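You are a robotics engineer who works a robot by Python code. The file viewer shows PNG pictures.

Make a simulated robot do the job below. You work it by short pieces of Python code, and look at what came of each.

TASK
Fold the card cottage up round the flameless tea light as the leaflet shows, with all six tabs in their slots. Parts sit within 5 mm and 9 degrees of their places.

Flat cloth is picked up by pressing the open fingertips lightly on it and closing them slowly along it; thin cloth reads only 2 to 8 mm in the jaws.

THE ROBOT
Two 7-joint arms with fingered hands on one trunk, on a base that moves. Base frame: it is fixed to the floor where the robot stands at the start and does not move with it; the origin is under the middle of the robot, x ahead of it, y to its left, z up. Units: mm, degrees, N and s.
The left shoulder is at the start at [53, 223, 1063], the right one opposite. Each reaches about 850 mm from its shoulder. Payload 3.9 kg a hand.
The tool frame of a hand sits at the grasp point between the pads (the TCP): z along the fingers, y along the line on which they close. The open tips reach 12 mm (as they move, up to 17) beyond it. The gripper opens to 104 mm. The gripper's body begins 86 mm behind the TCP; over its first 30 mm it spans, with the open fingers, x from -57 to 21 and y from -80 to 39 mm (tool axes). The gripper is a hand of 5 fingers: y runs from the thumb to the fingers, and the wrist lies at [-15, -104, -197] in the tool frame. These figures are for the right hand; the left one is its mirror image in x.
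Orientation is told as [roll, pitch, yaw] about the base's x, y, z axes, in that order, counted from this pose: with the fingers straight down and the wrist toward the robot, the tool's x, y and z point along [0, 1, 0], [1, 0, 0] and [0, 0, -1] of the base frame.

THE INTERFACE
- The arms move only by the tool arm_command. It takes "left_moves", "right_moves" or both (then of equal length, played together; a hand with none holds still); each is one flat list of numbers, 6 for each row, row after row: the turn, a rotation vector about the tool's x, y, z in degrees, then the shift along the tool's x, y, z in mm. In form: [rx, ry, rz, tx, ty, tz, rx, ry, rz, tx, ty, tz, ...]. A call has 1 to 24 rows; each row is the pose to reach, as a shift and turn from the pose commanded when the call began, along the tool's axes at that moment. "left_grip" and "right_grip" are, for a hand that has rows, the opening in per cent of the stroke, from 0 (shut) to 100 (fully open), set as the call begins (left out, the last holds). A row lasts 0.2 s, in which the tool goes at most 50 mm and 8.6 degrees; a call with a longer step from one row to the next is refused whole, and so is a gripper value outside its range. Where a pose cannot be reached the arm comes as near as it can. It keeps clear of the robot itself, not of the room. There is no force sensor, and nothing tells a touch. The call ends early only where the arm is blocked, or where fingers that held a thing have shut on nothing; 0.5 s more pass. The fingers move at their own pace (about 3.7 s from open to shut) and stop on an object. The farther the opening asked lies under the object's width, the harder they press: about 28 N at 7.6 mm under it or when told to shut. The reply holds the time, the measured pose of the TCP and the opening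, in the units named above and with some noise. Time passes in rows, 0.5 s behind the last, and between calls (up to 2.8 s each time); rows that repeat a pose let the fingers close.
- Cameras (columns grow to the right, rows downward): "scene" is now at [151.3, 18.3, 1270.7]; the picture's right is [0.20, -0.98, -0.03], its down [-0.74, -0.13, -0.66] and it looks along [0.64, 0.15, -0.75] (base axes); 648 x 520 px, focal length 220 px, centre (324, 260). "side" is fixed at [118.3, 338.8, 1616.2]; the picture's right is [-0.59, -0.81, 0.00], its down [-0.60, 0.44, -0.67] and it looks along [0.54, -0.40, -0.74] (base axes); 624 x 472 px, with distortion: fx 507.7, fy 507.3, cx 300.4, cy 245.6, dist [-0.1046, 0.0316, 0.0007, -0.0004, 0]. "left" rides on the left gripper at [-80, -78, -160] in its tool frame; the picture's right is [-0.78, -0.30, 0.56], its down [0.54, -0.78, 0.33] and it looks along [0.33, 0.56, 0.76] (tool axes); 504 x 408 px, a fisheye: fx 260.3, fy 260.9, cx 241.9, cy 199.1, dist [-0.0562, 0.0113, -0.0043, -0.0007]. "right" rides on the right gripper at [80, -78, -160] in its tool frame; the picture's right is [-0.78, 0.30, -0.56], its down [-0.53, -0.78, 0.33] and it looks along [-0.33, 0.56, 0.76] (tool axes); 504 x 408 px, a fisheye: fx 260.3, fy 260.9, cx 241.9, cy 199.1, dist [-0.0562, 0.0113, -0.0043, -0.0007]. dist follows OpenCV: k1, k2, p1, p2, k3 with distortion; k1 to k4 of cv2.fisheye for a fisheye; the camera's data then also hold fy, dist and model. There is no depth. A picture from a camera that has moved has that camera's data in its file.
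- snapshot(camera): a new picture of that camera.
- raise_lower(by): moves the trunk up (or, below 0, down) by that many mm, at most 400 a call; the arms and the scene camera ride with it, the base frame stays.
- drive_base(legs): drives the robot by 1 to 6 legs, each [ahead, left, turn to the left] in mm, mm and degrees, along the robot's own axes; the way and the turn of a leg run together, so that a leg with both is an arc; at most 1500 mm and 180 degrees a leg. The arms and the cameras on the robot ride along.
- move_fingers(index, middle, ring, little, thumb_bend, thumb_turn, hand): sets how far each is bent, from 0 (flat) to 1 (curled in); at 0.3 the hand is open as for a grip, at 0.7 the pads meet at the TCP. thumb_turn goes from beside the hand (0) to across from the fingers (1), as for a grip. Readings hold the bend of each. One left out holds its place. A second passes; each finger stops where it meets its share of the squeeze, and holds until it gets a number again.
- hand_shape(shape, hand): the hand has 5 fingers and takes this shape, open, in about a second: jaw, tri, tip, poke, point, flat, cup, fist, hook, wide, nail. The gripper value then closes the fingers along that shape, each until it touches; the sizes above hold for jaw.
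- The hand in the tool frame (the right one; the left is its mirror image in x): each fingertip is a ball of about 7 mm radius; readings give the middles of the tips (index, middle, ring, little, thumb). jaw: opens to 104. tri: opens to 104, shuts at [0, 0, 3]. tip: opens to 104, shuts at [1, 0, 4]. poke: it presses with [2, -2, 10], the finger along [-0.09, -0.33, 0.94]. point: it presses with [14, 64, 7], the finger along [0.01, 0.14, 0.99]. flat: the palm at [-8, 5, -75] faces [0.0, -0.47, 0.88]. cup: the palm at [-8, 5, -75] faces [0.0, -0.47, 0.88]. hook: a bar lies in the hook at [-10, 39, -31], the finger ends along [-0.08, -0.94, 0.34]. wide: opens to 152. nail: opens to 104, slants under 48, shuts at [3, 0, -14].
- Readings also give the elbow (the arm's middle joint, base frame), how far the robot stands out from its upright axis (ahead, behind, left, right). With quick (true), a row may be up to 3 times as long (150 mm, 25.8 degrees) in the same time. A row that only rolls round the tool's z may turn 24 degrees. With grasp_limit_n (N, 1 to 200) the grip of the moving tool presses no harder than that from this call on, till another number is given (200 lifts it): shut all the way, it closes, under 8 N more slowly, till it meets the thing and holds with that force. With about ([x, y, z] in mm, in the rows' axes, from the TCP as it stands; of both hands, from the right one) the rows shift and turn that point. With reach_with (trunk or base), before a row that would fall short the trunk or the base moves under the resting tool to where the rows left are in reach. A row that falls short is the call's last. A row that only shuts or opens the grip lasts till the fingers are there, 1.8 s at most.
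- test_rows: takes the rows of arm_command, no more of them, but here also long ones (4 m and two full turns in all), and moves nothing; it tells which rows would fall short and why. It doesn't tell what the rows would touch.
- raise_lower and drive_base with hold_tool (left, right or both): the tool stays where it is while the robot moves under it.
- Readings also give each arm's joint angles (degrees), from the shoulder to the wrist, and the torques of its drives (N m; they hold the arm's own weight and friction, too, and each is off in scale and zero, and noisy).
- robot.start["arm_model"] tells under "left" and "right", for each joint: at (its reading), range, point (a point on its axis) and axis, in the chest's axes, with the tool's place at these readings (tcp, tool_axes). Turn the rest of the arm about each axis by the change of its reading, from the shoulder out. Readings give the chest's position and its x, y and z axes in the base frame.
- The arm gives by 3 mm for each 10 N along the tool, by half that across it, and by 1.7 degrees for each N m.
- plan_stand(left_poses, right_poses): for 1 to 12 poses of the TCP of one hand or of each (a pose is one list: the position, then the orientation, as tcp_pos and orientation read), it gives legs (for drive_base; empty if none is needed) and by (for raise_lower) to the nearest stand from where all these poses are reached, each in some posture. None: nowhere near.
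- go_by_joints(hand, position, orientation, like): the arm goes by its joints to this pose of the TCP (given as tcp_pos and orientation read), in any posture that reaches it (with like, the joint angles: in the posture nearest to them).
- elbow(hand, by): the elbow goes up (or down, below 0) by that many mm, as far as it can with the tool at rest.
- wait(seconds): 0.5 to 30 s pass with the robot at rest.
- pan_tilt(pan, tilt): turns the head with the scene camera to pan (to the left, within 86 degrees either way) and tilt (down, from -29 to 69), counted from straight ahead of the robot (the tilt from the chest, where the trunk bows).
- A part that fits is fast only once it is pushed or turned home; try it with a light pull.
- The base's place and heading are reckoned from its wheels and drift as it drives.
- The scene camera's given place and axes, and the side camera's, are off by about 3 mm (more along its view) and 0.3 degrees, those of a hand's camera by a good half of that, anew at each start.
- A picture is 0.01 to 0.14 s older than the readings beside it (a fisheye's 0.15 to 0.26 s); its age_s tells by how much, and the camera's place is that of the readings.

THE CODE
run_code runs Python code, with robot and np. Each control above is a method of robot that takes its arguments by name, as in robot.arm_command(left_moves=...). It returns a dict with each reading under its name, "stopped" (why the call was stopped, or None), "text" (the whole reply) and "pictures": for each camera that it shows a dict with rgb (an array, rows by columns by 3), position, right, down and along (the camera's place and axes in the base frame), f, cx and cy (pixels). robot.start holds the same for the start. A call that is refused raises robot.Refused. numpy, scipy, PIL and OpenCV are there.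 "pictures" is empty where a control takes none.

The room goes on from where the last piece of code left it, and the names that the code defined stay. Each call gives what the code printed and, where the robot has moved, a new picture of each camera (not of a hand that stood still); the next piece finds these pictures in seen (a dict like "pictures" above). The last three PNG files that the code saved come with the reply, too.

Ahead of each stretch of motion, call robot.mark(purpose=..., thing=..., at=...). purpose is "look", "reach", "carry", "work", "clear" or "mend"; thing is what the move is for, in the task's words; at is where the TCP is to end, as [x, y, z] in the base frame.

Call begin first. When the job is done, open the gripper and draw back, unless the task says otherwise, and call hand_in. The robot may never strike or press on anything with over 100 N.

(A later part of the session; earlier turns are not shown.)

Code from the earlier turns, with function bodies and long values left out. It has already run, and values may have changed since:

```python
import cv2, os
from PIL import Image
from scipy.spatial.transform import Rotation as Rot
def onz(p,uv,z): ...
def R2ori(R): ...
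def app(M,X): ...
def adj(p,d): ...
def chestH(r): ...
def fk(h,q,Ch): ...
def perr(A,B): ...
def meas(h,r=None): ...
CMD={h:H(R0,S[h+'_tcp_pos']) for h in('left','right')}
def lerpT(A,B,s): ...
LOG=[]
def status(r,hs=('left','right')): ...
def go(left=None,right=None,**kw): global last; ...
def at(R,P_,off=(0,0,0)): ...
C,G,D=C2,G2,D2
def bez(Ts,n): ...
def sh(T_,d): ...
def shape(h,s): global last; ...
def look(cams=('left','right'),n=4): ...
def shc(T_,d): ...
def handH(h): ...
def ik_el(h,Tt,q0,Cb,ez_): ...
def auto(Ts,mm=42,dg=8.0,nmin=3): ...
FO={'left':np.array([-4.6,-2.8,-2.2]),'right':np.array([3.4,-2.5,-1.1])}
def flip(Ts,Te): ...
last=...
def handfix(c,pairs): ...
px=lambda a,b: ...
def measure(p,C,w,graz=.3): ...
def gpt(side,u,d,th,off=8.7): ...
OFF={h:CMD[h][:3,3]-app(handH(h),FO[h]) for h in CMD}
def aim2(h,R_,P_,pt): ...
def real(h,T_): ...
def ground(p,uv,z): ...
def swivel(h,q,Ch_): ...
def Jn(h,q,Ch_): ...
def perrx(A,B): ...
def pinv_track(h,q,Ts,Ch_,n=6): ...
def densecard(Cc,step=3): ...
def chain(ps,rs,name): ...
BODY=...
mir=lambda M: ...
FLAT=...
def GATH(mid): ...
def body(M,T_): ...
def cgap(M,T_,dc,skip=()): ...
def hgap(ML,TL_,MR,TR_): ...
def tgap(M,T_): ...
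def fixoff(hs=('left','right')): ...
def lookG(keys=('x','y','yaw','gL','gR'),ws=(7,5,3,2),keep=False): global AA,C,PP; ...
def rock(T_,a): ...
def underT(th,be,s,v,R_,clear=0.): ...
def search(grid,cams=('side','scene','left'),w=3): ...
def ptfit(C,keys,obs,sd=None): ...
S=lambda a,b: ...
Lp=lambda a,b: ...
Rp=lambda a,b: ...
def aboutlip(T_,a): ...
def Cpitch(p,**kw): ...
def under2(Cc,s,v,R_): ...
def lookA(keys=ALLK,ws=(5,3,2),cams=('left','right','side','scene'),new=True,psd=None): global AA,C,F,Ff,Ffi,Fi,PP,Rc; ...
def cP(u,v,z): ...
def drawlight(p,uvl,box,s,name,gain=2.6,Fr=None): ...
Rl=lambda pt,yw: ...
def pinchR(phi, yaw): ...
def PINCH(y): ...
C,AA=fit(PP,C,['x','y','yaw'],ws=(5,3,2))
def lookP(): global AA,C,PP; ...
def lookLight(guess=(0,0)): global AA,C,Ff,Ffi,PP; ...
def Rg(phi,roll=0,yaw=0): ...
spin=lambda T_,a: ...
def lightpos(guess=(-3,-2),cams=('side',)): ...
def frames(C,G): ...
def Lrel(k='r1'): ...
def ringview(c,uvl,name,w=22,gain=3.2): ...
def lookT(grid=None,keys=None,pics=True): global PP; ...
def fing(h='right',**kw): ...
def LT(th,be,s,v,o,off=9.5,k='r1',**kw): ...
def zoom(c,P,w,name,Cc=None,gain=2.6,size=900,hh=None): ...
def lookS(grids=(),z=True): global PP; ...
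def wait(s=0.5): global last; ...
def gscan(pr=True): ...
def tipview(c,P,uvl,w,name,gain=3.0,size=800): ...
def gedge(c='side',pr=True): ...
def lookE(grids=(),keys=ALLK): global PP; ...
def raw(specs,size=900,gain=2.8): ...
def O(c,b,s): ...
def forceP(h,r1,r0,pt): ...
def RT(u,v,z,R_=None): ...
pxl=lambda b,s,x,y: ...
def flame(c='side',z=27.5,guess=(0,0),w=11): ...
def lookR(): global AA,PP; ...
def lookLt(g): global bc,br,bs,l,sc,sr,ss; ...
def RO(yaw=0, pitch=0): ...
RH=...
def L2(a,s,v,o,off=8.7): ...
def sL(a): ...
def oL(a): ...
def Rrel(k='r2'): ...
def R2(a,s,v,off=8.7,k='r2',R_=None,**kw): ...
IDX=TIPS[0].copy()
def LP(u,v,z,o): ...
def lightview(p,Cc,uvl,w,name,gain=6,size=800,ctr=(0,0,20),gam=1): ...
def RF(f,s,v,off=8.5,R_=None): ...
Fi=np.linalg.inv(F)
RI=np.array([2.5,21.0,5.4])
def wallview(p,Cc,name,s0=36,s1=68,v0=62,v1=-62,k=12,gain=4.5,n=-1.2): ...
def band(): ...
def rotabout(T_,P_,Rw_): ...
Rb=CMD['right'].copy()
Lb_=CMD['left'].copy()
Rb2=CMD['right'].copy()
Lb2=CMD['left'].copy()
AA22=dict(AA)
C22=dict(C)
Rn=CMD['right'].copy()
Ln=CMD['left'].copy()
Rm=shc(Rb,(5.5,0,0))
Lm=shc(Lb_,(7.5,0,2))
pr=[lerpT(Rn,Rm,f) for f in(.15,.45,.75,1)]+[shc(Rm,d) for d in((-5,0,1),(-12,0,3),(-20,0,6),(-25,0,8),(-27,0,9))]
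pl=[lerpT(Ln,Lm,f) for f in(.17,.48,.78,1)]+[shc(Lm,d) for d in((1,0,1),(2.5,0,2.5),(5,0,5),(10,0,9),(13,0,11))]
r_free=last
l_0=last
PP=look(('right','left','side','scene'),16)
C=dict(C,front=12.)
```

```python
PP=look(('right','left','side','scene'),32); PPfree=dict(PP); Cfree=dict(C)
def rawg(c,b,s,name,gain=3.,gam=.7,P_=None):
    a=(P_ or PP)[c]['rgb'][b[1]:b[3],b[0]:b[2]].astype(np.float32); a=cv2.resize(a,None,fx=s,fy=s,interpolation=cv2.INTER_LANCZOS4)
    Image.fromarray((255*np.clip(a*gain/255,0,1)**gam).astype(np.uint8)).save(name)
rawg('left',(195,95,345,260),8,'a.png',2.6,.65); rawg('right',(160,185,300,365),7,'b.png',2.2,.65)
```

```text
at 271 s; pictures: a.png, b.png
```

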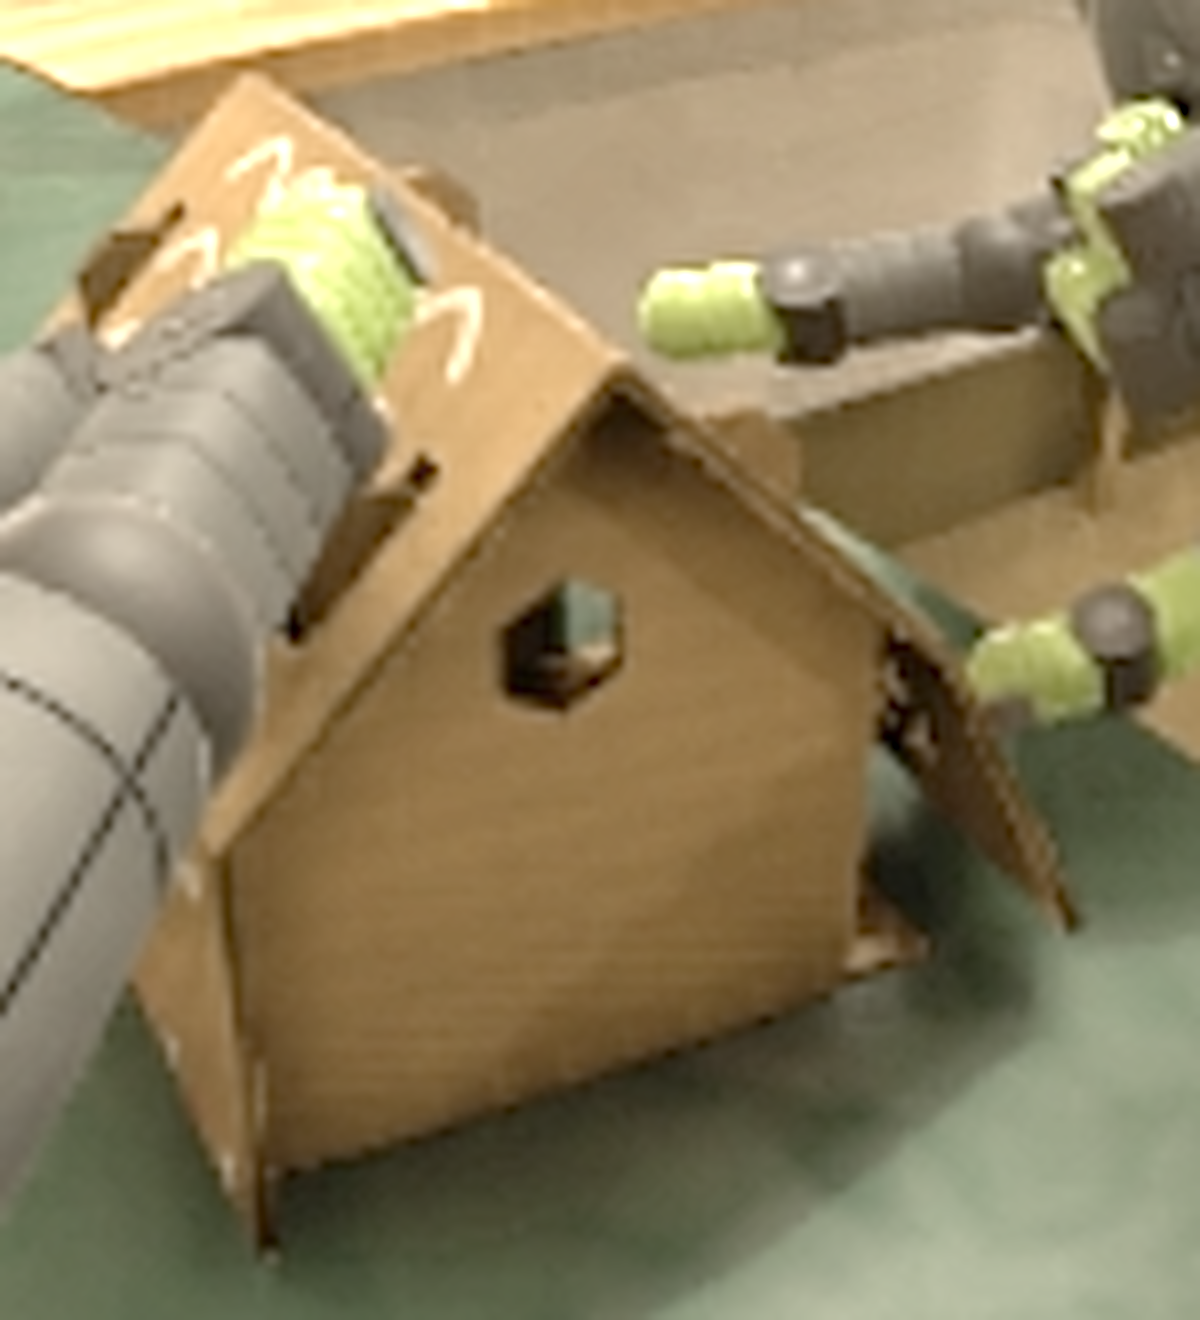

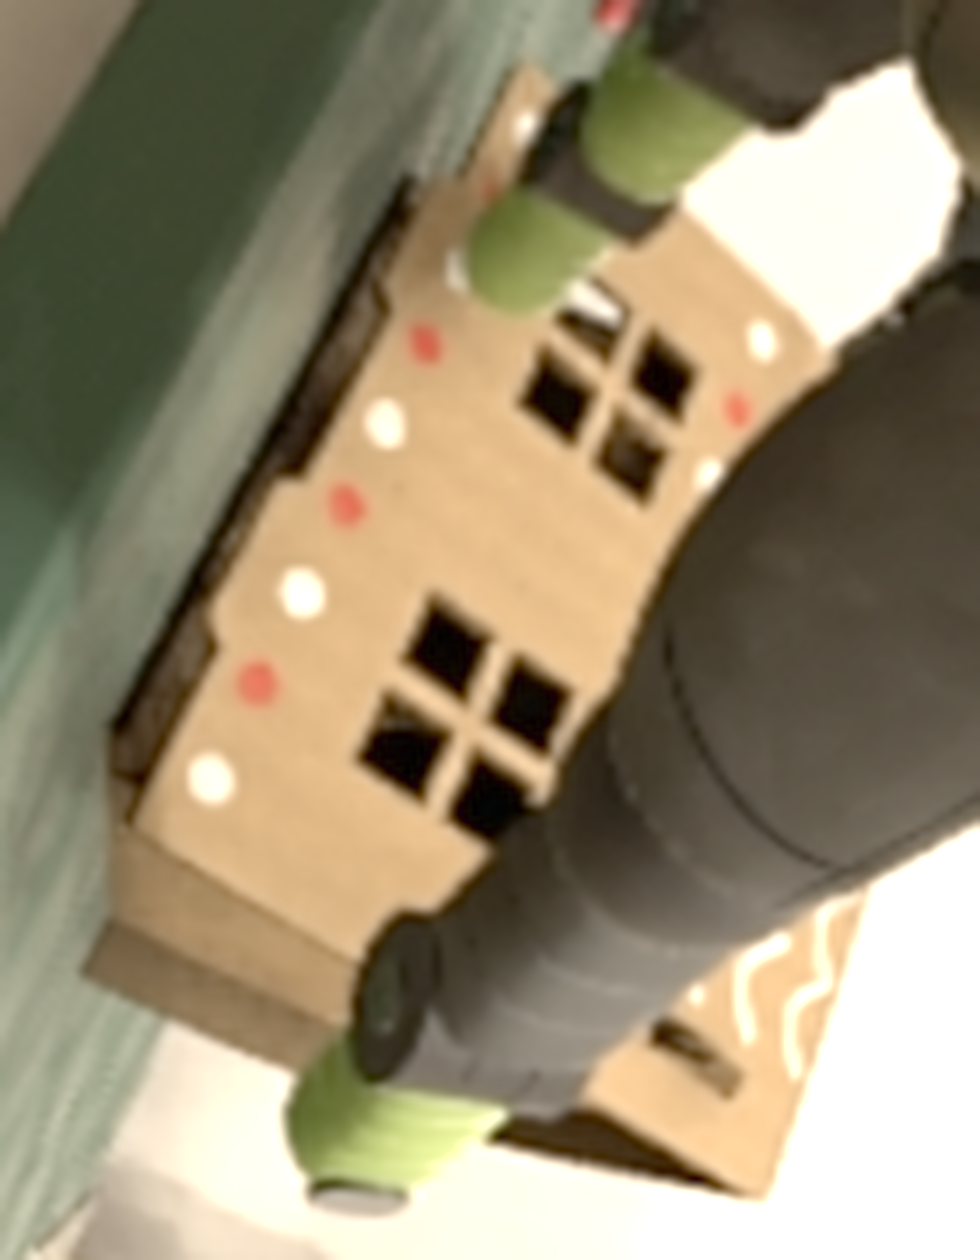

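```python
AA['right']=dict(AA['right'],rgb=PP['right']['rgb']); AA['side']=dict(AA['side'],rgb=PP['side']['rgb']); AAfree=dict(AA)
wallview(AAfree['right'],Cfree,'a.png',s0=-4,s1=76,k=10,gain=2.4); wallview(AA22['right'],C22,'b.png',s0=-4,s1=76,k=10,gain=2.4); wallview(AAfree['side'],Cfree,'c.png',s0=-4,s1=76,k=10,gain=2.)
```

```text
at 271 s; pictures: a.png, b.png, c.png
```

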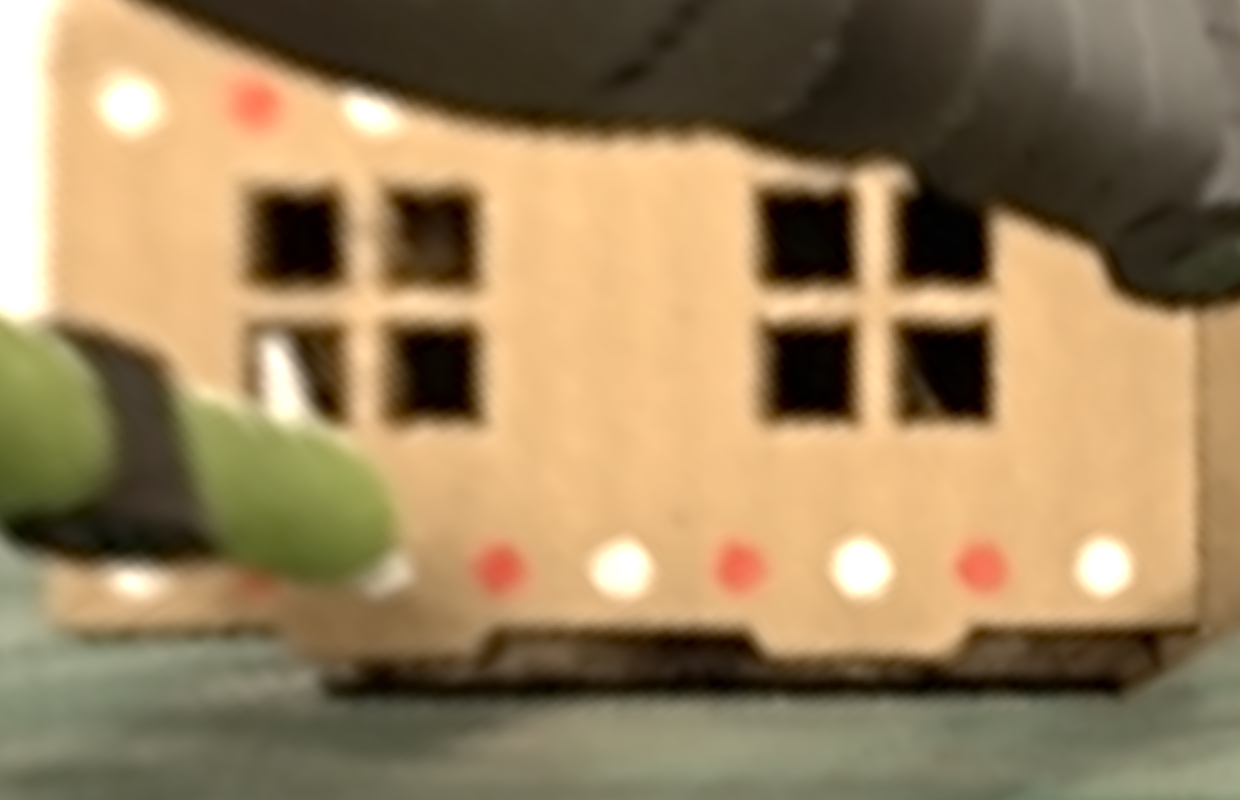

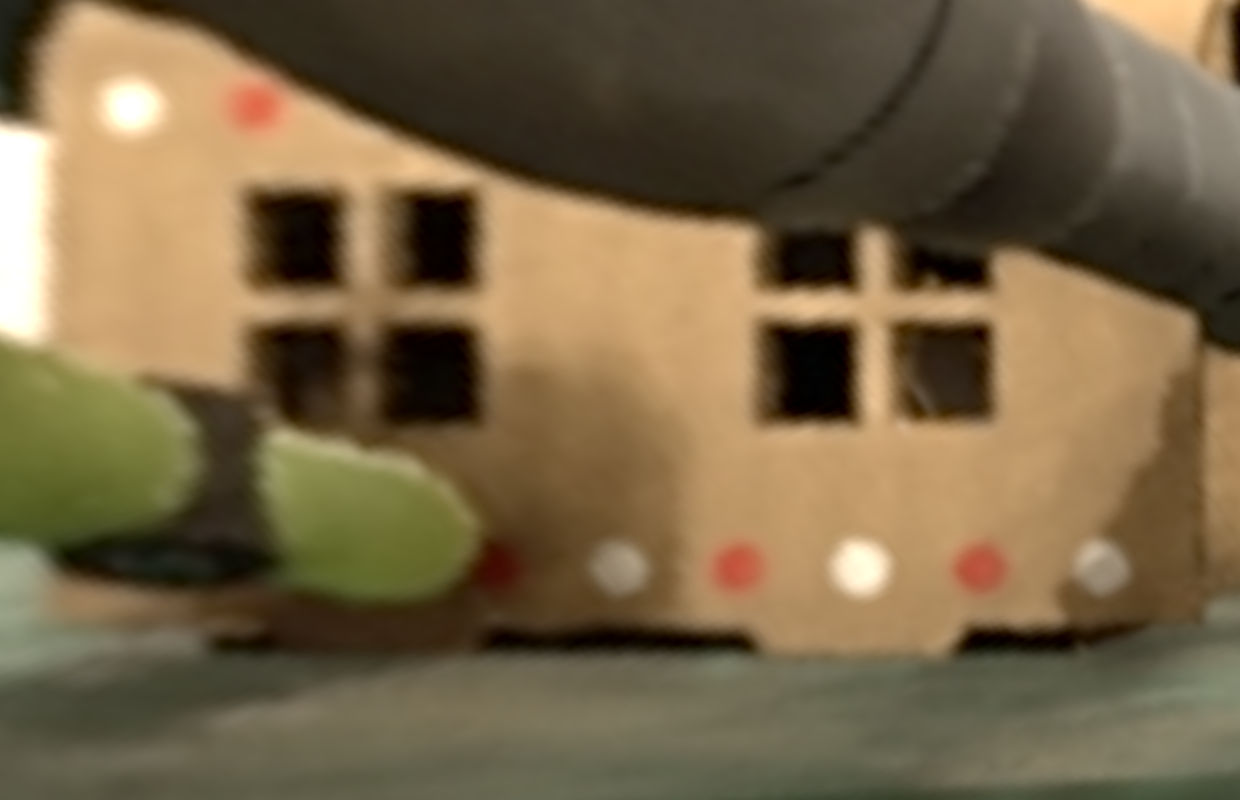

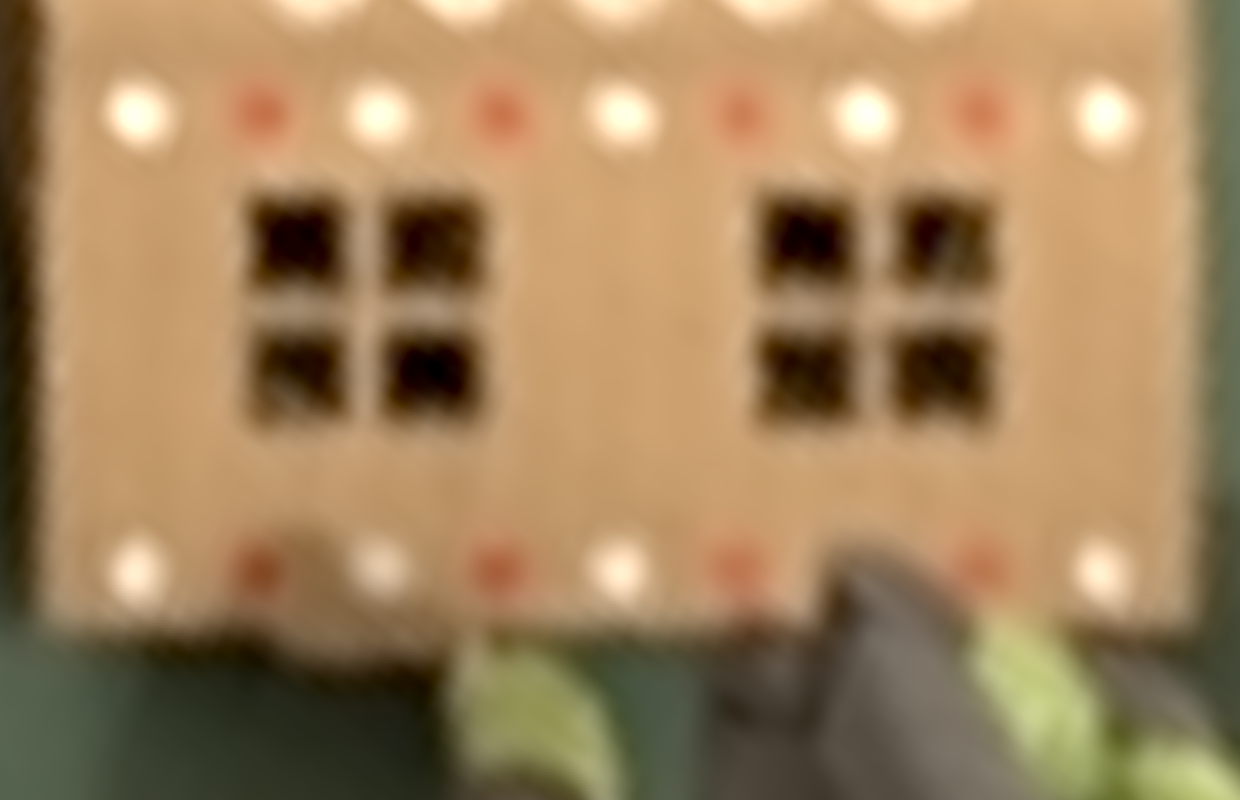

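```python
def dots(p,Cc,lst):
    a,sv,vv=wallview(p,Cc,None,s0=-4,s1=76,k=10); out=[]
    for s,v,col in lst:
        f_=a[...,2] if col=='w' else (a[...,0]-1.4*a[...,1])
        for it in range(4):
            r=np.hypot(sv[:,None]-s,vv[None]-v); bg=np.median(f_[(r>4.3)&(r<5.2)]); pk=f_[r<1].mean(); w=np.clip((f_-bg)/(pk-bg)-.3,0,.5)*(r<4.5); s=(w*sv[:,None]).sum()/w.sum(); v=(w*vv[None]).sum()/w.sum()
        out.append((s,v))
    return np.array(out),a,sv,vv
res={}
for nm,p,Cc,s_l,vl,vr in(('free',AAfree['right'],Cfree,65.7,29.8,-50.8),('load',AA22['right'],C22,61.4,41.0,-45.8)):
    lst=[(6.4,48.8,'w'),(6.4,36.6,'r'),(52.8,0,'w'),(52.8,-12,'r'),(52.8,-24,'w'),(52.8,-36,'r'),(52.8,-48,'w')]
    d,a,sv,vv=dots(p,Cc,lst); print(nm,d.round(2).tolist())
    g=a[...,1]
    for lo,hi in((2,10),(-10,-2),(-42,-36)):
        pr_=g[:,(vv>lo)&(vv<hi)].mean(1); k=np.where((sv>s_l-2.2)&(sv<s_l+2.5))[0]; i=k[pr_[k].argmin()]; dn=pr_[i+25:i+30].mean(); print('  edge',np.interp(dn/2,pr_[i:i+25],sv[i:i+25]).round(2),end='')
    cam=app(np.linalg.inv(frames(Cc,G)['front']),np.array(p['position'])); print('\n  cam',cam.round(1))
    for ratio in(88.2/(vl-vr),cam[1]/(cam[1]-(vl+vr)/2)):
        X=cam+(np.array([s_l+.3,(vl+vr)/2,-1.2])-cam)*ratio; dd_=np.hypot(X[0],X[2]); print('  ',round(ratio,3),X.round(2),'dist',dd_.round(2),'height',np.sqrt(dd_**2-12.8**2).round(2),'tilt',np.degrees(np.arctan2(X[2],X[0])+np.arcsin(12.8/dd_)).round(1))
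```

```text
free [[6.48, 49.07], [6.43, 36.5], [52.94, -0.26], [52.75, -11.92], [52.8, -24.21], [52.82, -36.16], [52.73, -48.47]]
  edge 66.09  edge 65.87  edge 65.66
  cam [ 130.4 -102.1 -170.2]
   1.094 [59.92 -1.87 14.73] dist 61.71 height 60.37 tilt 25.8
   1.115 [58.61  0.   18.18] dist 61.37 height 60.02 tilt 29.3
load [[6.62, 48.87], [6.67, 36.42], [52.71, -0.21], [52.79, -11.77], [52.76, -24.12], [52.84, -36.0], [52.05, -47.34]]
  edge 61.46  edge 61.42  edge 61.38
  cam [  68.8 -123.3 -158. ]
   1.016 [61.59 -0.45  1.33] dist 61.6 height 60.26 tilt 13.2
   1.02 [61.56  0.    1.91] dist 61.59 height 60.24 tilt 13.8
at 271 s; pictures: none, as the robot has not moved
```

```python
seen_=set()
for r,cm in LOG:
    for h in('left','right'):
        key_=(h,r.get(h+'_shape'),round(r[h+'_opening']/6))
        if key_ not in seen_ and r.get(h+'_shape') not in('fingers','flat'):
            seen_.add(key_); t=r[h+'_fingertips']; print(r['time'],h,r.get(h+'_shape'),r[h+'_opening'],r[h+'_bend'],t[0],t[1],t[2],t[4])
```

```text
2.9 left jaw 56.5 [0.48, 0.48, 0.48, 0.48, 0.48, 1.0] [-5.8, 35.3, 4.3] [10.6, 35.4, 4.5] [27.2, 34.9, -0.1] [0.5, -36.5, 2.9]
2.9 right jaw 103.7 [0.3, 0.3, 0.3, 0.3, 0.3, 0.97] [5.2, 57.9, 3.3] [-10.9, 59.0, 3.9] [-28.5, 59.4, 0.2] [0.8, -59.3, 1.5]
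6.5 left jaw 31.8 [0.59, 0.57, 0.62, 0.63, 0.57, 1.0] [-5.6, 21.5, 4.4] [11.1, 23.8, 4.0] [27.2, 18.2, 0.1] [-0.3, -23.7, 1.9]
16.1 right nail 37.2 [0.66, 0.93, 0.95, 0.96, 0.45, 1.0] [0.8, 25.7, -14.5] [-8.6, -4.2, -47.8] [-24.3, -6.6, -55.0] [0.6, -26.5, -15.1]
19.2 left poke 0.0 [0.71, 0.93, 0.95, 0.96, 1.0, 1.0] [-1.6, 0.4, 3.2] [8.5, -4.1, -47.2] [25.0, -7.2, -55.6] [-5.7, -3.6, -40.9]
19.2 right nail 25.7 [0.71, 0.93, 0.95, 0.96, 0.5, 1.0] [1.8, 19.9, -14.0] [-8.6, -4.2, -47.8] [-24.3, -6.6, -55.0] [2.1, -20.6, -14.0]
22.3 right nail 18.1 [0.73, 0.93, 0.95, 0.97, 0.5, 1.0] [2.5, 15.1, -14.8] [-8.6, -4.2, -47.8] [-24.4, -6.8, -56.2] [1.4, -16.2, -15.6]
24.8 right nail 9.8 [0.74, 1.0, 1.0, 1.0, 0.5, 1.0] [2.8, 10.2, -13.6] [-9.1, -3.1, -57.8] [-24.9, -4.6, -63.9] [1.4, -13.3, -15.0]
30.8 right nail 27.1 [0.71, 0.93, 0.95, 0.96, 0.5, 1.0] [2.6, 21.0, -14.9] [-9.0, -4.4, -46.9] [-24.5, -6.4, -56.6] [2.5, -20.6, -14.7]
35.4 right poke 0.0 [0.71, 0.93, 0.95, 0.96, 1.0, 1.0] [2.5, 1.3, 3.1] [-8.4, -4.0, -46.7] [-24.9, -6.8, -55.0] [6.3, -3.7, -40.7]
44.5 left nail 25.7 [0.71, 0.93, 0.95, 0.96, 0.5, 1.0] [-2.1, 19.7, -13.8] [9.0, -3.7, -47.3] [25.0, -7.2, -55.6] [-1.9, -21.0, -15.1]
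48.1 left nail 10.3 [0.74, 0.95, 0.97, 0.98, 0.5, 1.0] [-3.0, 10.7, -14.3] [9.0, -3.8, -50.2] [24.9, -7.7, -57.6] [-1.4, -14.6, -15.9]
50.4 left nail 0.1 [0.76, 0.95, 0.97, 0.98, 0.5, 1.0] [-4.6, 4.7, -13.0] [8.8, -4.0, -50.7] [25.0, -6.2, -58.5] [-3.4, -8.4, -14.9]
56.9 left nail 4.2 [0.75, 1.0, 1.0, 1.0, 0.5, 1.0] [-3.6, 7.6, -13.8] [7.7, -3.4, -57.1] [24.8, -4.8, -63.3] [-2.4, -12.3, -15.1]
62.7 left tip 73.1 [0.42, 0.93, 0.95, 0.96, 0.42, 1.0] [0.7, 41.7, 4.7] [8.6, -4.2, -47.3] [25.1, -7.8, -55.3] [0.4, -43.0, 2.6]
63.8 left tip 56.2 [0.48, 0.96, 0.97, 0.99, 0.48, 1.0] [-0.7, 35.0, 4.4] [9.6, -3.9, -50.4] [23.4, -6.4, -58.6] [1.1, -36.4, 2.2]
89.1 left nail 41.0 [0.65, 0.93, 0.95, 0.96, 0.43, 1.0] [-0.9, 27.1, -13.6] [8.8, -3.5, -46.8] [24.1, -6.7, -55.2] [-1.3, -28.4, -15.3]
97.4 left wide 124.3 [0.25, 0.24, 0.23, 0.2, 0.0, 1.0] [-5.6, 69.1, -4.2] [10.5, 69.9, -2.0] [27.4, 70.3, -5.5] [0.4, -70.1, -4.4]
100.2 left wide 105.0 [0.29, 0.3, 0.34, 0.34, 0.34, 0.97] [-5.6, 60.6, 2.4] [10.8, 59.2, 3.0] [27.0, 53.8, 0.4] [-0.2, -62.4, 0.1]
102.7 left wide 96.1 [0.32, 0.32, 0.32, 0.34, 0.33, 0.98] [-6.3, 56.2, 3.1] [10.1, 55.9, 3.9] [26.8, 56.8, 0.2] [-0.3, -57.2, 2.4]
at 271 s; pictures: none, as the robot has not moved
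```

```python
oa=O('left',(195,95),8.)
obsL=[oa('back',(0,57.5,0),268,1255),oa('back',(60,57.5,0),221,848),oa('r2',(0,57.5,0),618,372),oa('r2',(0,-57.5,-1),250,72),oa('front',(58.6,57.5,0),1072,927),oa('floor',(-56.5,44.2,0),928,945),oa('floor',(0,45,65.3),561,645)]
Fr=frames(C,G); dL_=handfix('left',[(app(Fr[k],X),uv) for c,k,X,uv in obsL]); AA['left']=adj(PP['left'],dL_); print(perr(handH('left'),CMD['left']).round(1))
print('OFF now',(CMD['left'][:3,3]-app(handH('left'),FO['left'])).round(1),OFF['left'])
def TIPM(y): return mir(BODY+chain([(0,y,4.4),(1,y+9,-11),(3,28+y*.45,-35),(5,25,-75)],[7.5,8.3,9.5,11],'idx')+chain([(0,-y,2.4),(-1,-y-7,-12),(-5,-28-(y-24)*.55,-42),(-10,-28,-80)],[8,8.5,10,15],'thumb')+chain([(-9,-4,-48),(-10,2,-24),(-11,28,-22),(-12,28,-74)],[7.5,8.5,9.5,11],'mid')+chain([(-25,-7,-55),(-26,0,-28),(-28,26,-24),(-28,25,-75)],[7.5,8.5,9.5,11],'ring')+chain([(-37,-9,-62),(-40,0,-40),(-42,20,-36),(-43,18,-79)],[7,8,9,10],'lit'))
def pinchT(rho,phi=31.,c=(31.,46.4,-2.4),flip_=False):
    F2=frames(C,G)['r2']; es,ev,en=F2[:3,0],F2[:3,1],-F2[:3,2]
    ph=np.radians(phi+(4.4 if flip_ else -4.4))      # the index tip stands 2 mm beyond the thumb's
    y=en*np.cos(ph)-ev*np.sin(ph); z=-en*np.sin(ph)-ev*np.cos(ph)
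    if flip_: y=-y
    d=en*np.cos(np.radians(phi))-ev*np.sin(np.radians(phi))
    R_=np.c_[np.cross(y,z),y,z]; Rr=Rot.from_rotvec(d*np.radians(rho)).as_matrix()
    if ((Rr@z)@es)*rho<0: Rr=Rr.T
    return at(Rr@R_,app(F2,c),(0,0,3.4))
dc=densecard(C)
for fl_,rho in((0,0),(0,15),(0,25),(0,35),(1,0),(1,25),(1,45)):
    T_=pinchT(rho,flip_=fl_); q=pinv_track('left',last['left_joint angles'],bez([CMD['left'],T_],10),chestH(last))[-1]
    print(fl_,rho,np.round(R2ori(T_[:3,:3])),round(np.linalg.norm(perr(T_,CMD['left'])[3:])),q.round(0),fk('left',q,chestH(last))[1][3].round(0),cgap(TIPM(13.5),T_,dc,skip=('idx0','thumb0')),tgap(TIPM(13.5),T_),app(Fi,app(T_,[-80,-78,-160])).round(0))
T_=pinchT(20); print(app(np.linalg.inv(frames(C,G)['r2']),app(T_,np.array([(0,13.3,4.4),(0,-13.3,2.4),(0,30,4.4),(0,-30,2.4)]))).round(1))
```

```text
[ 0.37 -1.38  2.36 -0.08 -0.21  0.16] [ 0.8 -0.9  0.3  0.8 -0.3 -0.5 -0.4 -0.   0.2 -0.1 -0.7  0.5  0.3  0.2  0.8 -0.5  0.5 -0.3 -0.2  0.4]
[-2.8 -5.8  3.6 -0.4  0.3  0.1]
OFF now [ 5.   1.7 -7.1] [ 4.2  3.  -7. ]
0 0 [  66.  -39. -142.] 91 [  16.   32.   -1.  106.  127.  -75. -117.] [284. 392. 789.] (5.2, 'thumb1', 'r2') (-1, 'cam1', 8, 'cam1') [-81. 227.  29.]
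0 15 [  51.  -40. -141.] 78 [  26.   36.   -8.  101.  127.  -82. -105.] [331. 403. 814.] (4.9, 'thumb1', 'r2') (37, 'cam1', 20, 'cam1') [-57. 241.  65.]
0 25 [  41.  -40. -140.] 70 [ 33.  37. -14.  97. 127. -87. -98.] [361. 401. 830.] (2.3, 'ring0', 'r1') (62, 'cam1', 49, 'cam1') [-37. 244.  88.]
0 35 [  30.  -41. -139.] 63 [ 41.  36. -19.  92. 127. -94. -92.] [390. 392. 844.] (0.5, 'ring0', 'r2') (68, 'thumb0', 82, 'cam1') [-15. 242. 110.]
1 0 [-61.  35.  48.] 148 [ 29.  45. -32. 149.  23. -92. 152.] [336. 434. 842.] (6.1, 'idx1', 'r2') (50, 'lit1', 149, 'palmL0') [-81. 134. 251.]
1 25 [-37.  33.  47.] 142 [ 58.  51. -45. 138.  56. -97. 144.] [411. 449. 931.] (5.2, 'idx1', 'r2') (65, 'ring1', 157, 'palmL0') [-22.  93. 276.]
1 45 [-17.  32.  45.] 138 [  71.   46.  -53.  126.   71. -105.  131.] [453. 421. 962.] (4.2, 'idx1', 'r2') (69, 'idx0', 176, 'palmL0') [ 18.  47. 277.]
[[ 31.   39.5 -13.8]
 [ 31.   53.3   9. ]
 [ 30.6  32.  -28.7]
 [ 31.4  60.8  23.9]]
at 271 s; pictures: none, as the robot has not moved
```

```python
print(last['left_elbow'])
OFF['left']=np.array([4.8,2.2,-7.0])
Tp=sh(pinchT(18),OFF['left']); Th=sh(Tp,-62*Tp[:3,2]+np.array([0,0,12]))
mid=shc(lerpT(CMD['left'],Th,.35),(22,0,25))
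pl=auto([CMD['left'],mid,Th],mm=30,dg=8.2); print(len(pl))
qs=pinv_track('left',last['left_joint angles'],pl+[Tp],chestH(last))
for T_,q in zip(pl+[Tp],qs):
    e=fk('left',q,chestH(last))[1][3]; ex=452+(90-e[1])*.2226
    print(q.round(0),e.round(0),round(np.hypot(max(0,ex-e[0]),e[2]-784.4)),cgap(FLAT,real('left',T_),dc),cgap(TIPM(59),real('left',T_),dc),tgap(FLAT,real('left',T_)),hgap(FLAT,real('left',T_),RH,CMD['right'])[0])
```

```text
[463.8, 364.7, 915.6]
14
[  64.   34.  -39.   60.  116. -107.  -52.] [466. 367. 914.] 130 (13.6, 'idx0', 'r1') (-7.8, 'idx0', 'r1') (67, 'lit0', 76, 'palmL0') 125
[  63.   35.  -38.   63.  117. -106.  -53.] [462. 374. 913.] 128 (18.0, 'idx0', 'r1') (-7.2, 'idx0', 'r1') (80, 'lit0', 86, 'palmL0') 124
[  61.   36.  -36.   66.  118. -104.  -55.] [455. 381. 910.] 126 (22.5, 'idx0', 'r1') (-7.7, 'idx0', 'gL') (95, 'lit0', 97, 'palmL0') 123
[  59.   38.  -34.   70.  120. -102.  -58.] [447. 390. 907.] 122 (27.9, 'idx0', 'r2') (-1.1, 'idx0', 'gL') (112, 'lit0', 110, 'palmL0') 121
[  57.   40.  -31.   74.  121. -100.  -61.] [437. 400. 902.] 117 (36.9, 'idx0', 'r1') (4.6, 'idx0', 'r1') (126, 'palmL0', 124, 'palmL0') 120
[ 54.  41. -27.  79. 123. -97. -65.] [425. 409. 896.] 111 (48.4, 'idx0', 'r2') (8.2, 'idx0', 'r1') (135, 'palmL0', 139, 'palmL0') 118
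[ 50.  43. -24.  83. 124. -95. -70.] [411. 418. 888.] 104 (60.1, 'idx0', 'r2') (17.7, 'idx0', 'r2') (140, 'wrist0', 154, 'palmL0') 116
[ 46.  44. -20.  87. 126. -93. -76.] [396. 425. 880.] 96 (71.9, 'idx0', 'r2') (29.8, 'idx0', 'r2') (139, 'wrist0', 141, 'cam1') 115
[ 41.  44. -16.  91. 128. -91. -81.] [381. 430. 871.] 87 (83.9, 'idx0', 'r1') (42.4, 'idx0', 'r2') (136, 'wrist0', 125, 'cam1') 114
[ 37.  44. -11.  94. 130. -89. -87.] [366. 433. 862.] 78 (94.5, 'ring0', 'r2') (54.6, 'idx0', 'r2') (124, 'cam1', 108, 'cam1') 114
[ 33.  44.  -8.  97. 131. -89. -92.] [353. 434. 853.] 72 (103.8, 'ring0', 'r1') (61.4, 'mid1', 'r1') (110, 'cam1', 94, 'cam1') 113
[ 30.  43.  -5.  99. 132. -88. -96.] [343. 432. 845.] 69 (111.3, 'ring0', 'r2') (62.0, 'thumb0', 'r1') (99, 'cam1', 82, 'cam1') 111
[ 28.  42.  -3. 100. 133. -88. -99.] [337. 431. 840.] 68 (116.2, 'ring1', 'r1') (60.6, 'thumb0', 'r1') (91, 'cam1', 74, 'cam1') 110
[  28.   42.   -3.  100.  133.  -88. -100.] [335. 430. 838.] 68 (117.9, 'ring1', 'r1') (60.1, 'thumb0', 'r1') (88, 'cam1', 71, 'cam1') 109
[  28.   36.   -9.   98.  126.  -85. -104.] [341. 399. 816.] 53 (51.9, 'palmL0', 'r1') (5.1, 'ring0', 'r1') (44, 'cam1', 28, 'cam1') 55
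at 271 s; pictures: none, as the robot has not moved
```

```python
Chh=chestH(last)
for i,dz in((8,60),(8,80),(9,70)):
    q0=qs[i]; e0=fk('left',q0,Chh)[1][3]; q1,err=ik_el('left',pl[i],q0,Chh,e0[2]+dz); q2=pinv_track('left',q1,bez([pl[i],Th,Tp],6),Chh)
    P_=fk('left',q2[-1],Chh)[1]
    print(i,dz,q1.round(0),round(err,2),q2[-1].round(0),P_[3].round(0),P_[5].round(0),min(q[5] for q in q2).round(0))
    q3=pinv_track('left',q2[-1],bez([Tp,Th,LT(90,45,30,22,(-30,-16,-90),off=8)],8),Chh); print('   back',q3[-1].round(0))
```

```text
8 60 [ 51.  57. -38.  91. 143. -80. -92.] 0.0 [  37.   52.  -32.   98.  144.  -71. -117.] [354. 461. 884.] [616. 310. 908.] -78.0
   back [ 66.  47. -57.  73. 127. -88. -54.]
8 80 [ 56.  60. -46.  91. 147. -78. -96.] 0.0 [  42.   56.  -41.   98.  150.  -68. -123.] [361. 473. 909.] [616. 310. 908.] -76.0
   back [ 70.  49. -65.  73. 132. -85. -56.]
9 70 [  47.   59.  -36.   94.  146.  -78. -100.] 0.0 [  38.   53.  -34.   98.  145.  -71. -118.] [355. 463. 889.] [616. 310. 908.] -77.0
   back [ 67.  47. -58.  73. 128. -88. -54.]
at 271 s; pictures: none, as the robot has not moved
```

```python
print([onz(PP['scene'],uv,790).round(0) for uv in((125,275),(110,295),(135,255))])
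pr=bez([CMD['right'],shc(CMD['right'],(-20,-4,6))],6)
pl1=auto([CMD['left'],shc(lerpT(CMD['left'],pl[8],.4),(14,0,14)),pl[8]],mm=30,dg=8.3); print(len(pl1))
robot.mark(purpose='mend',thing='second roof half, to ease it up for the front wall tabs',at=Tp[:3,3].round(0).tolist())
go(left=pl1,right=pr)
shape('left','tip')
last=robot.elbow(hand='left',by=65); status(last,('left',)); print(last['left_elbow'],last['chest position'])
PP=look(('right','left','side','scene'),6)
lookA(('r2','front','x','y','yaw'),new=False,ws=(5,3,2),psd={'r2':.5,'front':2}); Lrel('r2')
```

```text
[array([613., 613., 790.]), array([548., 608., 790.]), array([689., 634., 790.])]
9
t 273.0 stopped None
left tcp [588.6, 147.5, 895.2] [17.8, -40.0, -120.3] err [-1.25 -0.89  3.26 -0.06 -0.25  0.26] open 0.0
   q [40.7, 44.6, -15.1, 92.5, 128.1, -90.0, -80.9] tau [13.73, 7.01, 4.71, 3.25, 1.29, 0.4, -0.03]
   bend [0.0, 0.01, 0.0, 0.0, 0.32, 0.0] tips [[-11.8, 95.6, -24.5], [11.1, 105.6, -19.2], [32.6, 97.9, -23.2], [54.8, 75.2, -36.8], [-40.8, 57.7, -47.2]]
right tcp [486.5, 30.6, 816.4] [-65.6, 3.7, 100.4] err [ 1.92  0.08  0.54  0.14 -0.21 -0.16] open 82.8
   q [85.9, 24.9, -116.8, 139.1, -13.6, -62.1, 13.5] tau [9.03, -0.25, 4.6, 2.36, -0.99, 0.14, 0.19]
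   bend [0.58, 0.03, 1.0, 1.0, 0.07, 0.99] tips [[6.3, 21.7, 4.7], [-11.6, 102.4, -14.6], [-24.8, -9.4, -62.1], [-35.8, -9.6, -66.7], [-5.4, -75.4, -6.4]]
t 273.9 stopped None
left tcp [588.8, 147.5, 895.0] [17.6, -39.9, -120.2] err [-1.05 -0.89  3.06  0.1  -0.17  0.23] open 93.6
   q [40.8, 44.6, -15.2, 92.3, 128.2, -90.1, -80.8] tau [13.67, 7.3, 4.91, 3.83, 1.07, 0.47, -0.05]
   bend [0.3, 0.9, 0.92, 0.93, 0.32, 0.89] tips [[0.3, 58.6, 2.5], [9.4, -3.3, -41.5], [25.7, -7.5, -48.9], [37.4, -8.0, -56.0], [-7.8, -53.5, 3.7]]
t 275.3 stopped None
left tcp [588.8, 147.5, 895.4] [17.6, -39.9, -120.3] err [-1.05 -0.89  3.46  0.1  -0.17  0.13] open 97.5
   q [51.3, 57.5, -38.4, 92.4, 143.1, -79.3, -91.8] tau [12.53, 7.0, 6.01, 2.19, 1.24, 0.24, -0.1]
   bend [0.3, 0.93, 0.95, 0.96, 0.3, 0.97] tips [[0.3, 58.6, 2.5], [9.0, -3.3, -46.5], [25.3, -6.7, -54.5], [36.0, -8.0, -61.0], [-1.0, -60.3, 2.0]]
[380.7, 476.5, 935.8] [144.6, 9.2, 1067.6]
{'r2': (91.2, 0.3), 'front': (14.4, 0.6), 'x': (591.5, 0.4), 'y': (45.2, 0.2), 'yaw': (3.4, 0.1)} {'right': 75, 'left': 71, 'side': 99, 'scene': 85} rms 0.22
left [-1.4 -5.1  6.8 -0.  -0.1  0. ] idx/mid/thumb in floor [[-25.0, 64.0, 147.8], [13.6, 133.4, 145.8], [24.5, 140.5, 71.4]]
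right [ 0.4  3.9  6.7  0.  -0.3 -0.4] idx/mid/thumb in floor [[-109.8, 13.8, 25.4], [-129.7, 94.1, 44.2], [-103.7, -82.0, 47.1]]
L tips in r2 [[-14.0, 64.0, -48.3], [-39.3, 133.4, -19.2], [-56.3, 135.0, -12.2], [6.7, 140.5, 40.3]]
at 287 s; pictures: scene, right, left, side, a.png, b.png, c.png
```

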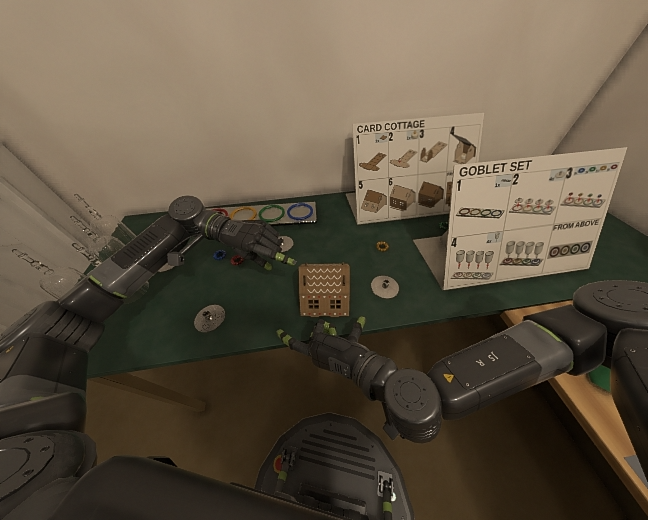

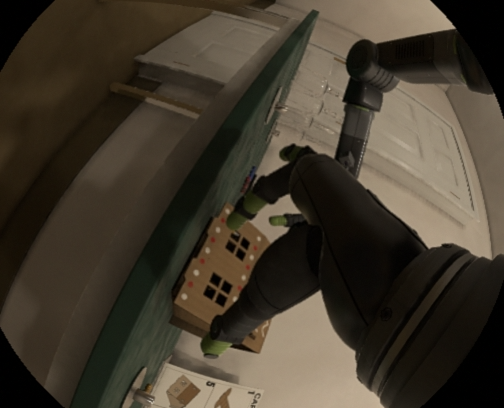

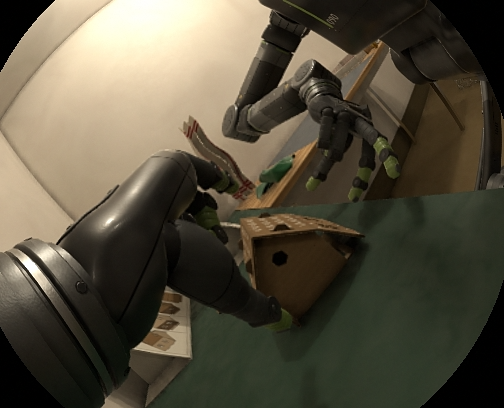

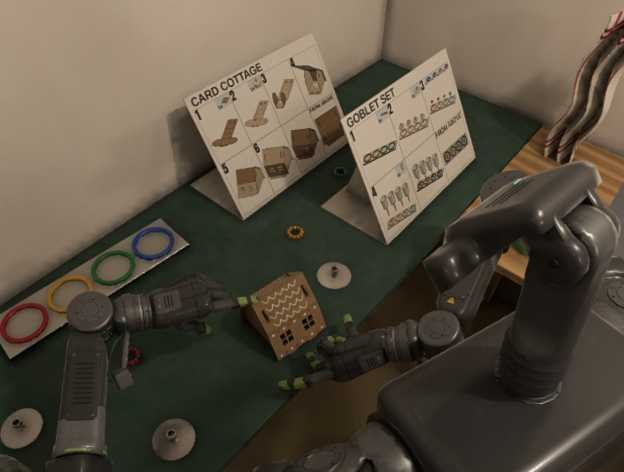

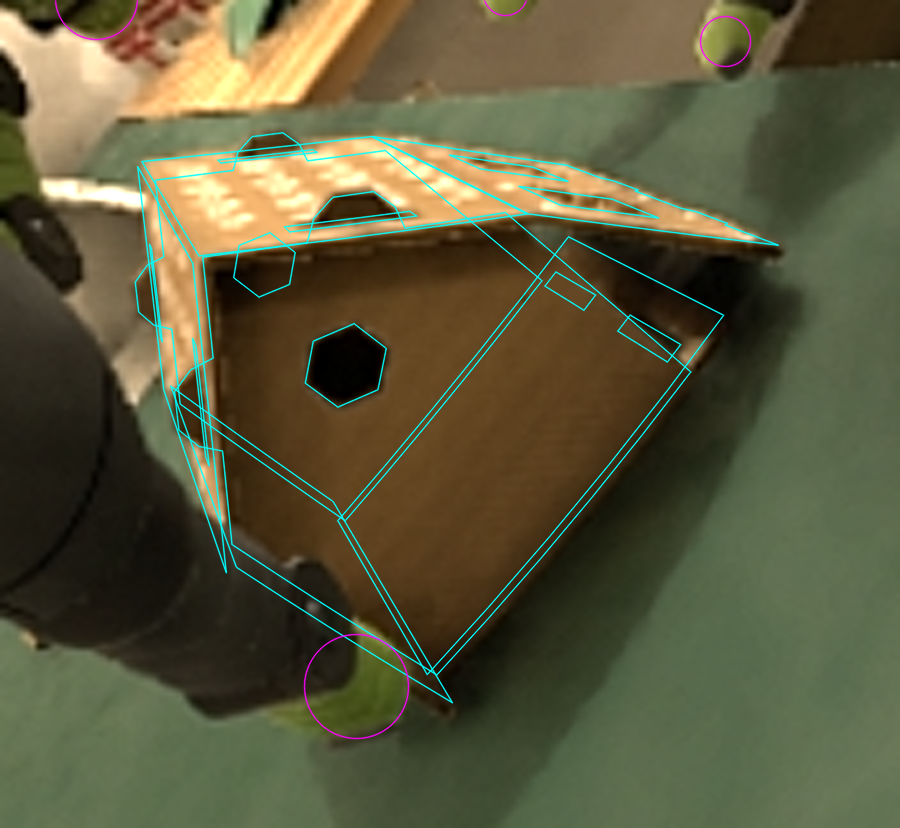

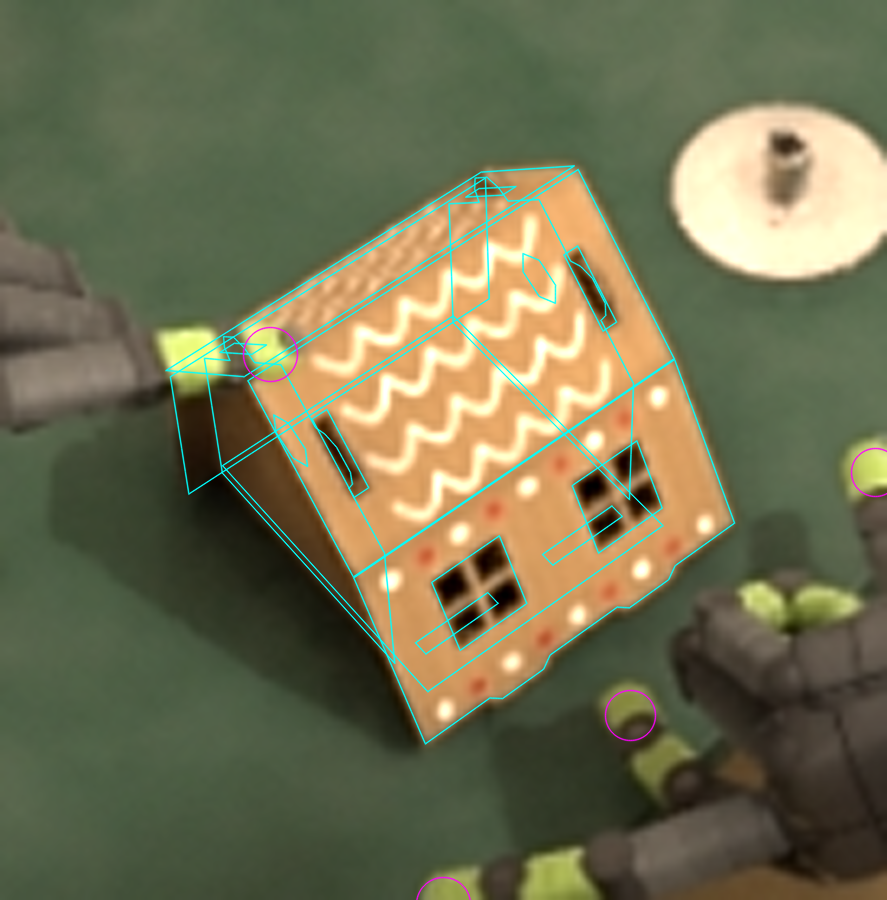

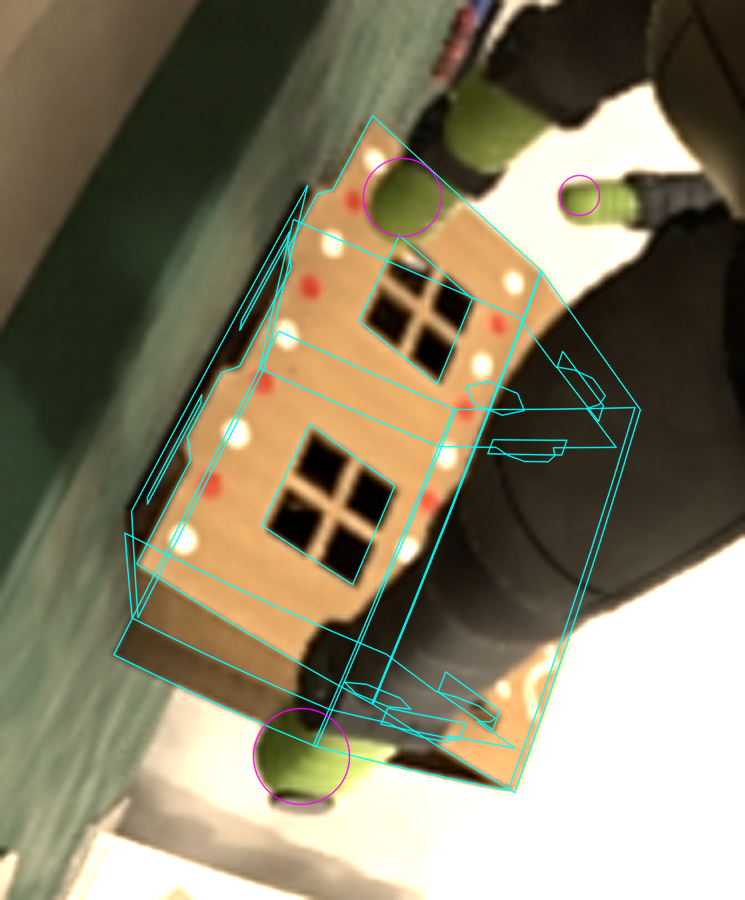

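```python
print('OFF now',(CMD['left'][:3,3]-app(handH('left'),FO['left'])).round(1))
dH=CMD['left'][:3,3]-handH('left')[:3,3]
def cmdL(T_,dH_=None): return sh(T_,(dH if dH_ is None else dH_)-T_[:3,:3]@FO['left'])
Tp=cmdL(shc(pinchT(17),(0,3,0))); Th=sh(Tp,-38*Tp[:3,2])
pl=auto([CMD['left'],Th,Tp],mm=16,dg=7); dc=densecard(C)
print(len(pl),[cgap(TIPM(30),sh(T_,-dH+T_[:3,:3]@FO['left']),dc)[0] for T_ in pl],tgap(TIPM(30),Tp),hgap(TIPM(30),Tp,RH,CMD['right']))
robot.mark(purpose='mend',thing='second roof half, to ease it up for the front wall tabs',at=Tp[:3,3].round(0).tolist())
go(left=pl,left_grip=28); print(last['left_elbow']); l_0=last
PP=look(('right','left','side','scene'),8)
lookA(('r2','front','x','y','yaw'),new=False,ws=(5,3,2),psd={'r2':.3,'front':.5,'x':.5,'y':.5,'yaw':.3}); Lrel('r2')
```

```text
OFF now [ 4.5  0.3 -5.5]
7 [27.6, 28.4, 28.2, 22.7, 16.5, 10.9, 7.6] (38, 'cam1', 23, 'cam1') (74, 'idx0', 'lit1')
t 289.8 stopped None
left tcp [567.3, 95.4, 870.5] [49.2, -39.7, -140.7] err [-1.39 -1.52  3.1  -0.19  0.15  0.25] open 31.8
   q [36.2, 53.4, -31.7, 100.3, 145.0, -69.6, -118.2] tau [11.76, 7.96, 5.66, 3.35, 1.19, 0.05, -0.03]
   bend [0.59, 0.93, 0.95, 0.96, 0.56, 1.0] tips [[-0.1, 20.6, 3.9], [9.0, -3.3, -46.5], [25.3, -6.7, -54.5], [36.0, -8.0, -61.0], [-0.3, -23.3, 3.3]]
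right tcp [486.6, 30.5, 816.5] [-65.6, 3.7, 100.4] err [ 2.02 -0.02  0.64  0.14 -0.21 -0.16] open 82.8
   q [86.0, 24.9, -116.7, 139.2, -13.5, -62.2, 13.4] tau [8.51, -0.77, 4.59, 2.48, -1.0, 0.15, 0.19]
   bend [0.58, 0.03, 1.0, 1.0, 0.07, 0.99] tips [[6.3, 21.7, 4.7], [-11.6, 102.4, -14.6], [-24.8, -9.4, -62.1], [-35.8, -9.6, -66.7], [-5.4, -75.4, -6.4]]
[348.8, 465.7, 891.1]
{'r2': (91.2, 0.2), 'front': (14.5, 0.4), 'x': (591.4, 0.3), 'y': (45.2, 0.2), 'yaw': (3.4, 0.1)} {'right': 75, 'left': 31, 'side': 80, 'scene': 80} rms 0.21
left [-2.8 -4.6  9.8 -0.2  0.   0.1] idx/mid/thumb in floor [[-37.3, 40.3, 99.4], [-20.6, 92.0, 114.7], [-10.1, 60.5, 71.6]]
right [ 0.7  3.9  6.6  0.  -0.3 -0.3] idx/mid/thumb in floor [[-109.5, 13.9, 25.4], [-129.4, 94.2, 44.2], [-103.4, -81.9, 47.0]]
L tips in r2 [[29.5, 40.3, -23.6], [6.8, 92.0, -22.2], [-11.1, 96.4, -20.1], [30.5, 60.5, 15.3]]
at 290 s; pictures: scene, left, side, a.png, b.png, c.png
```

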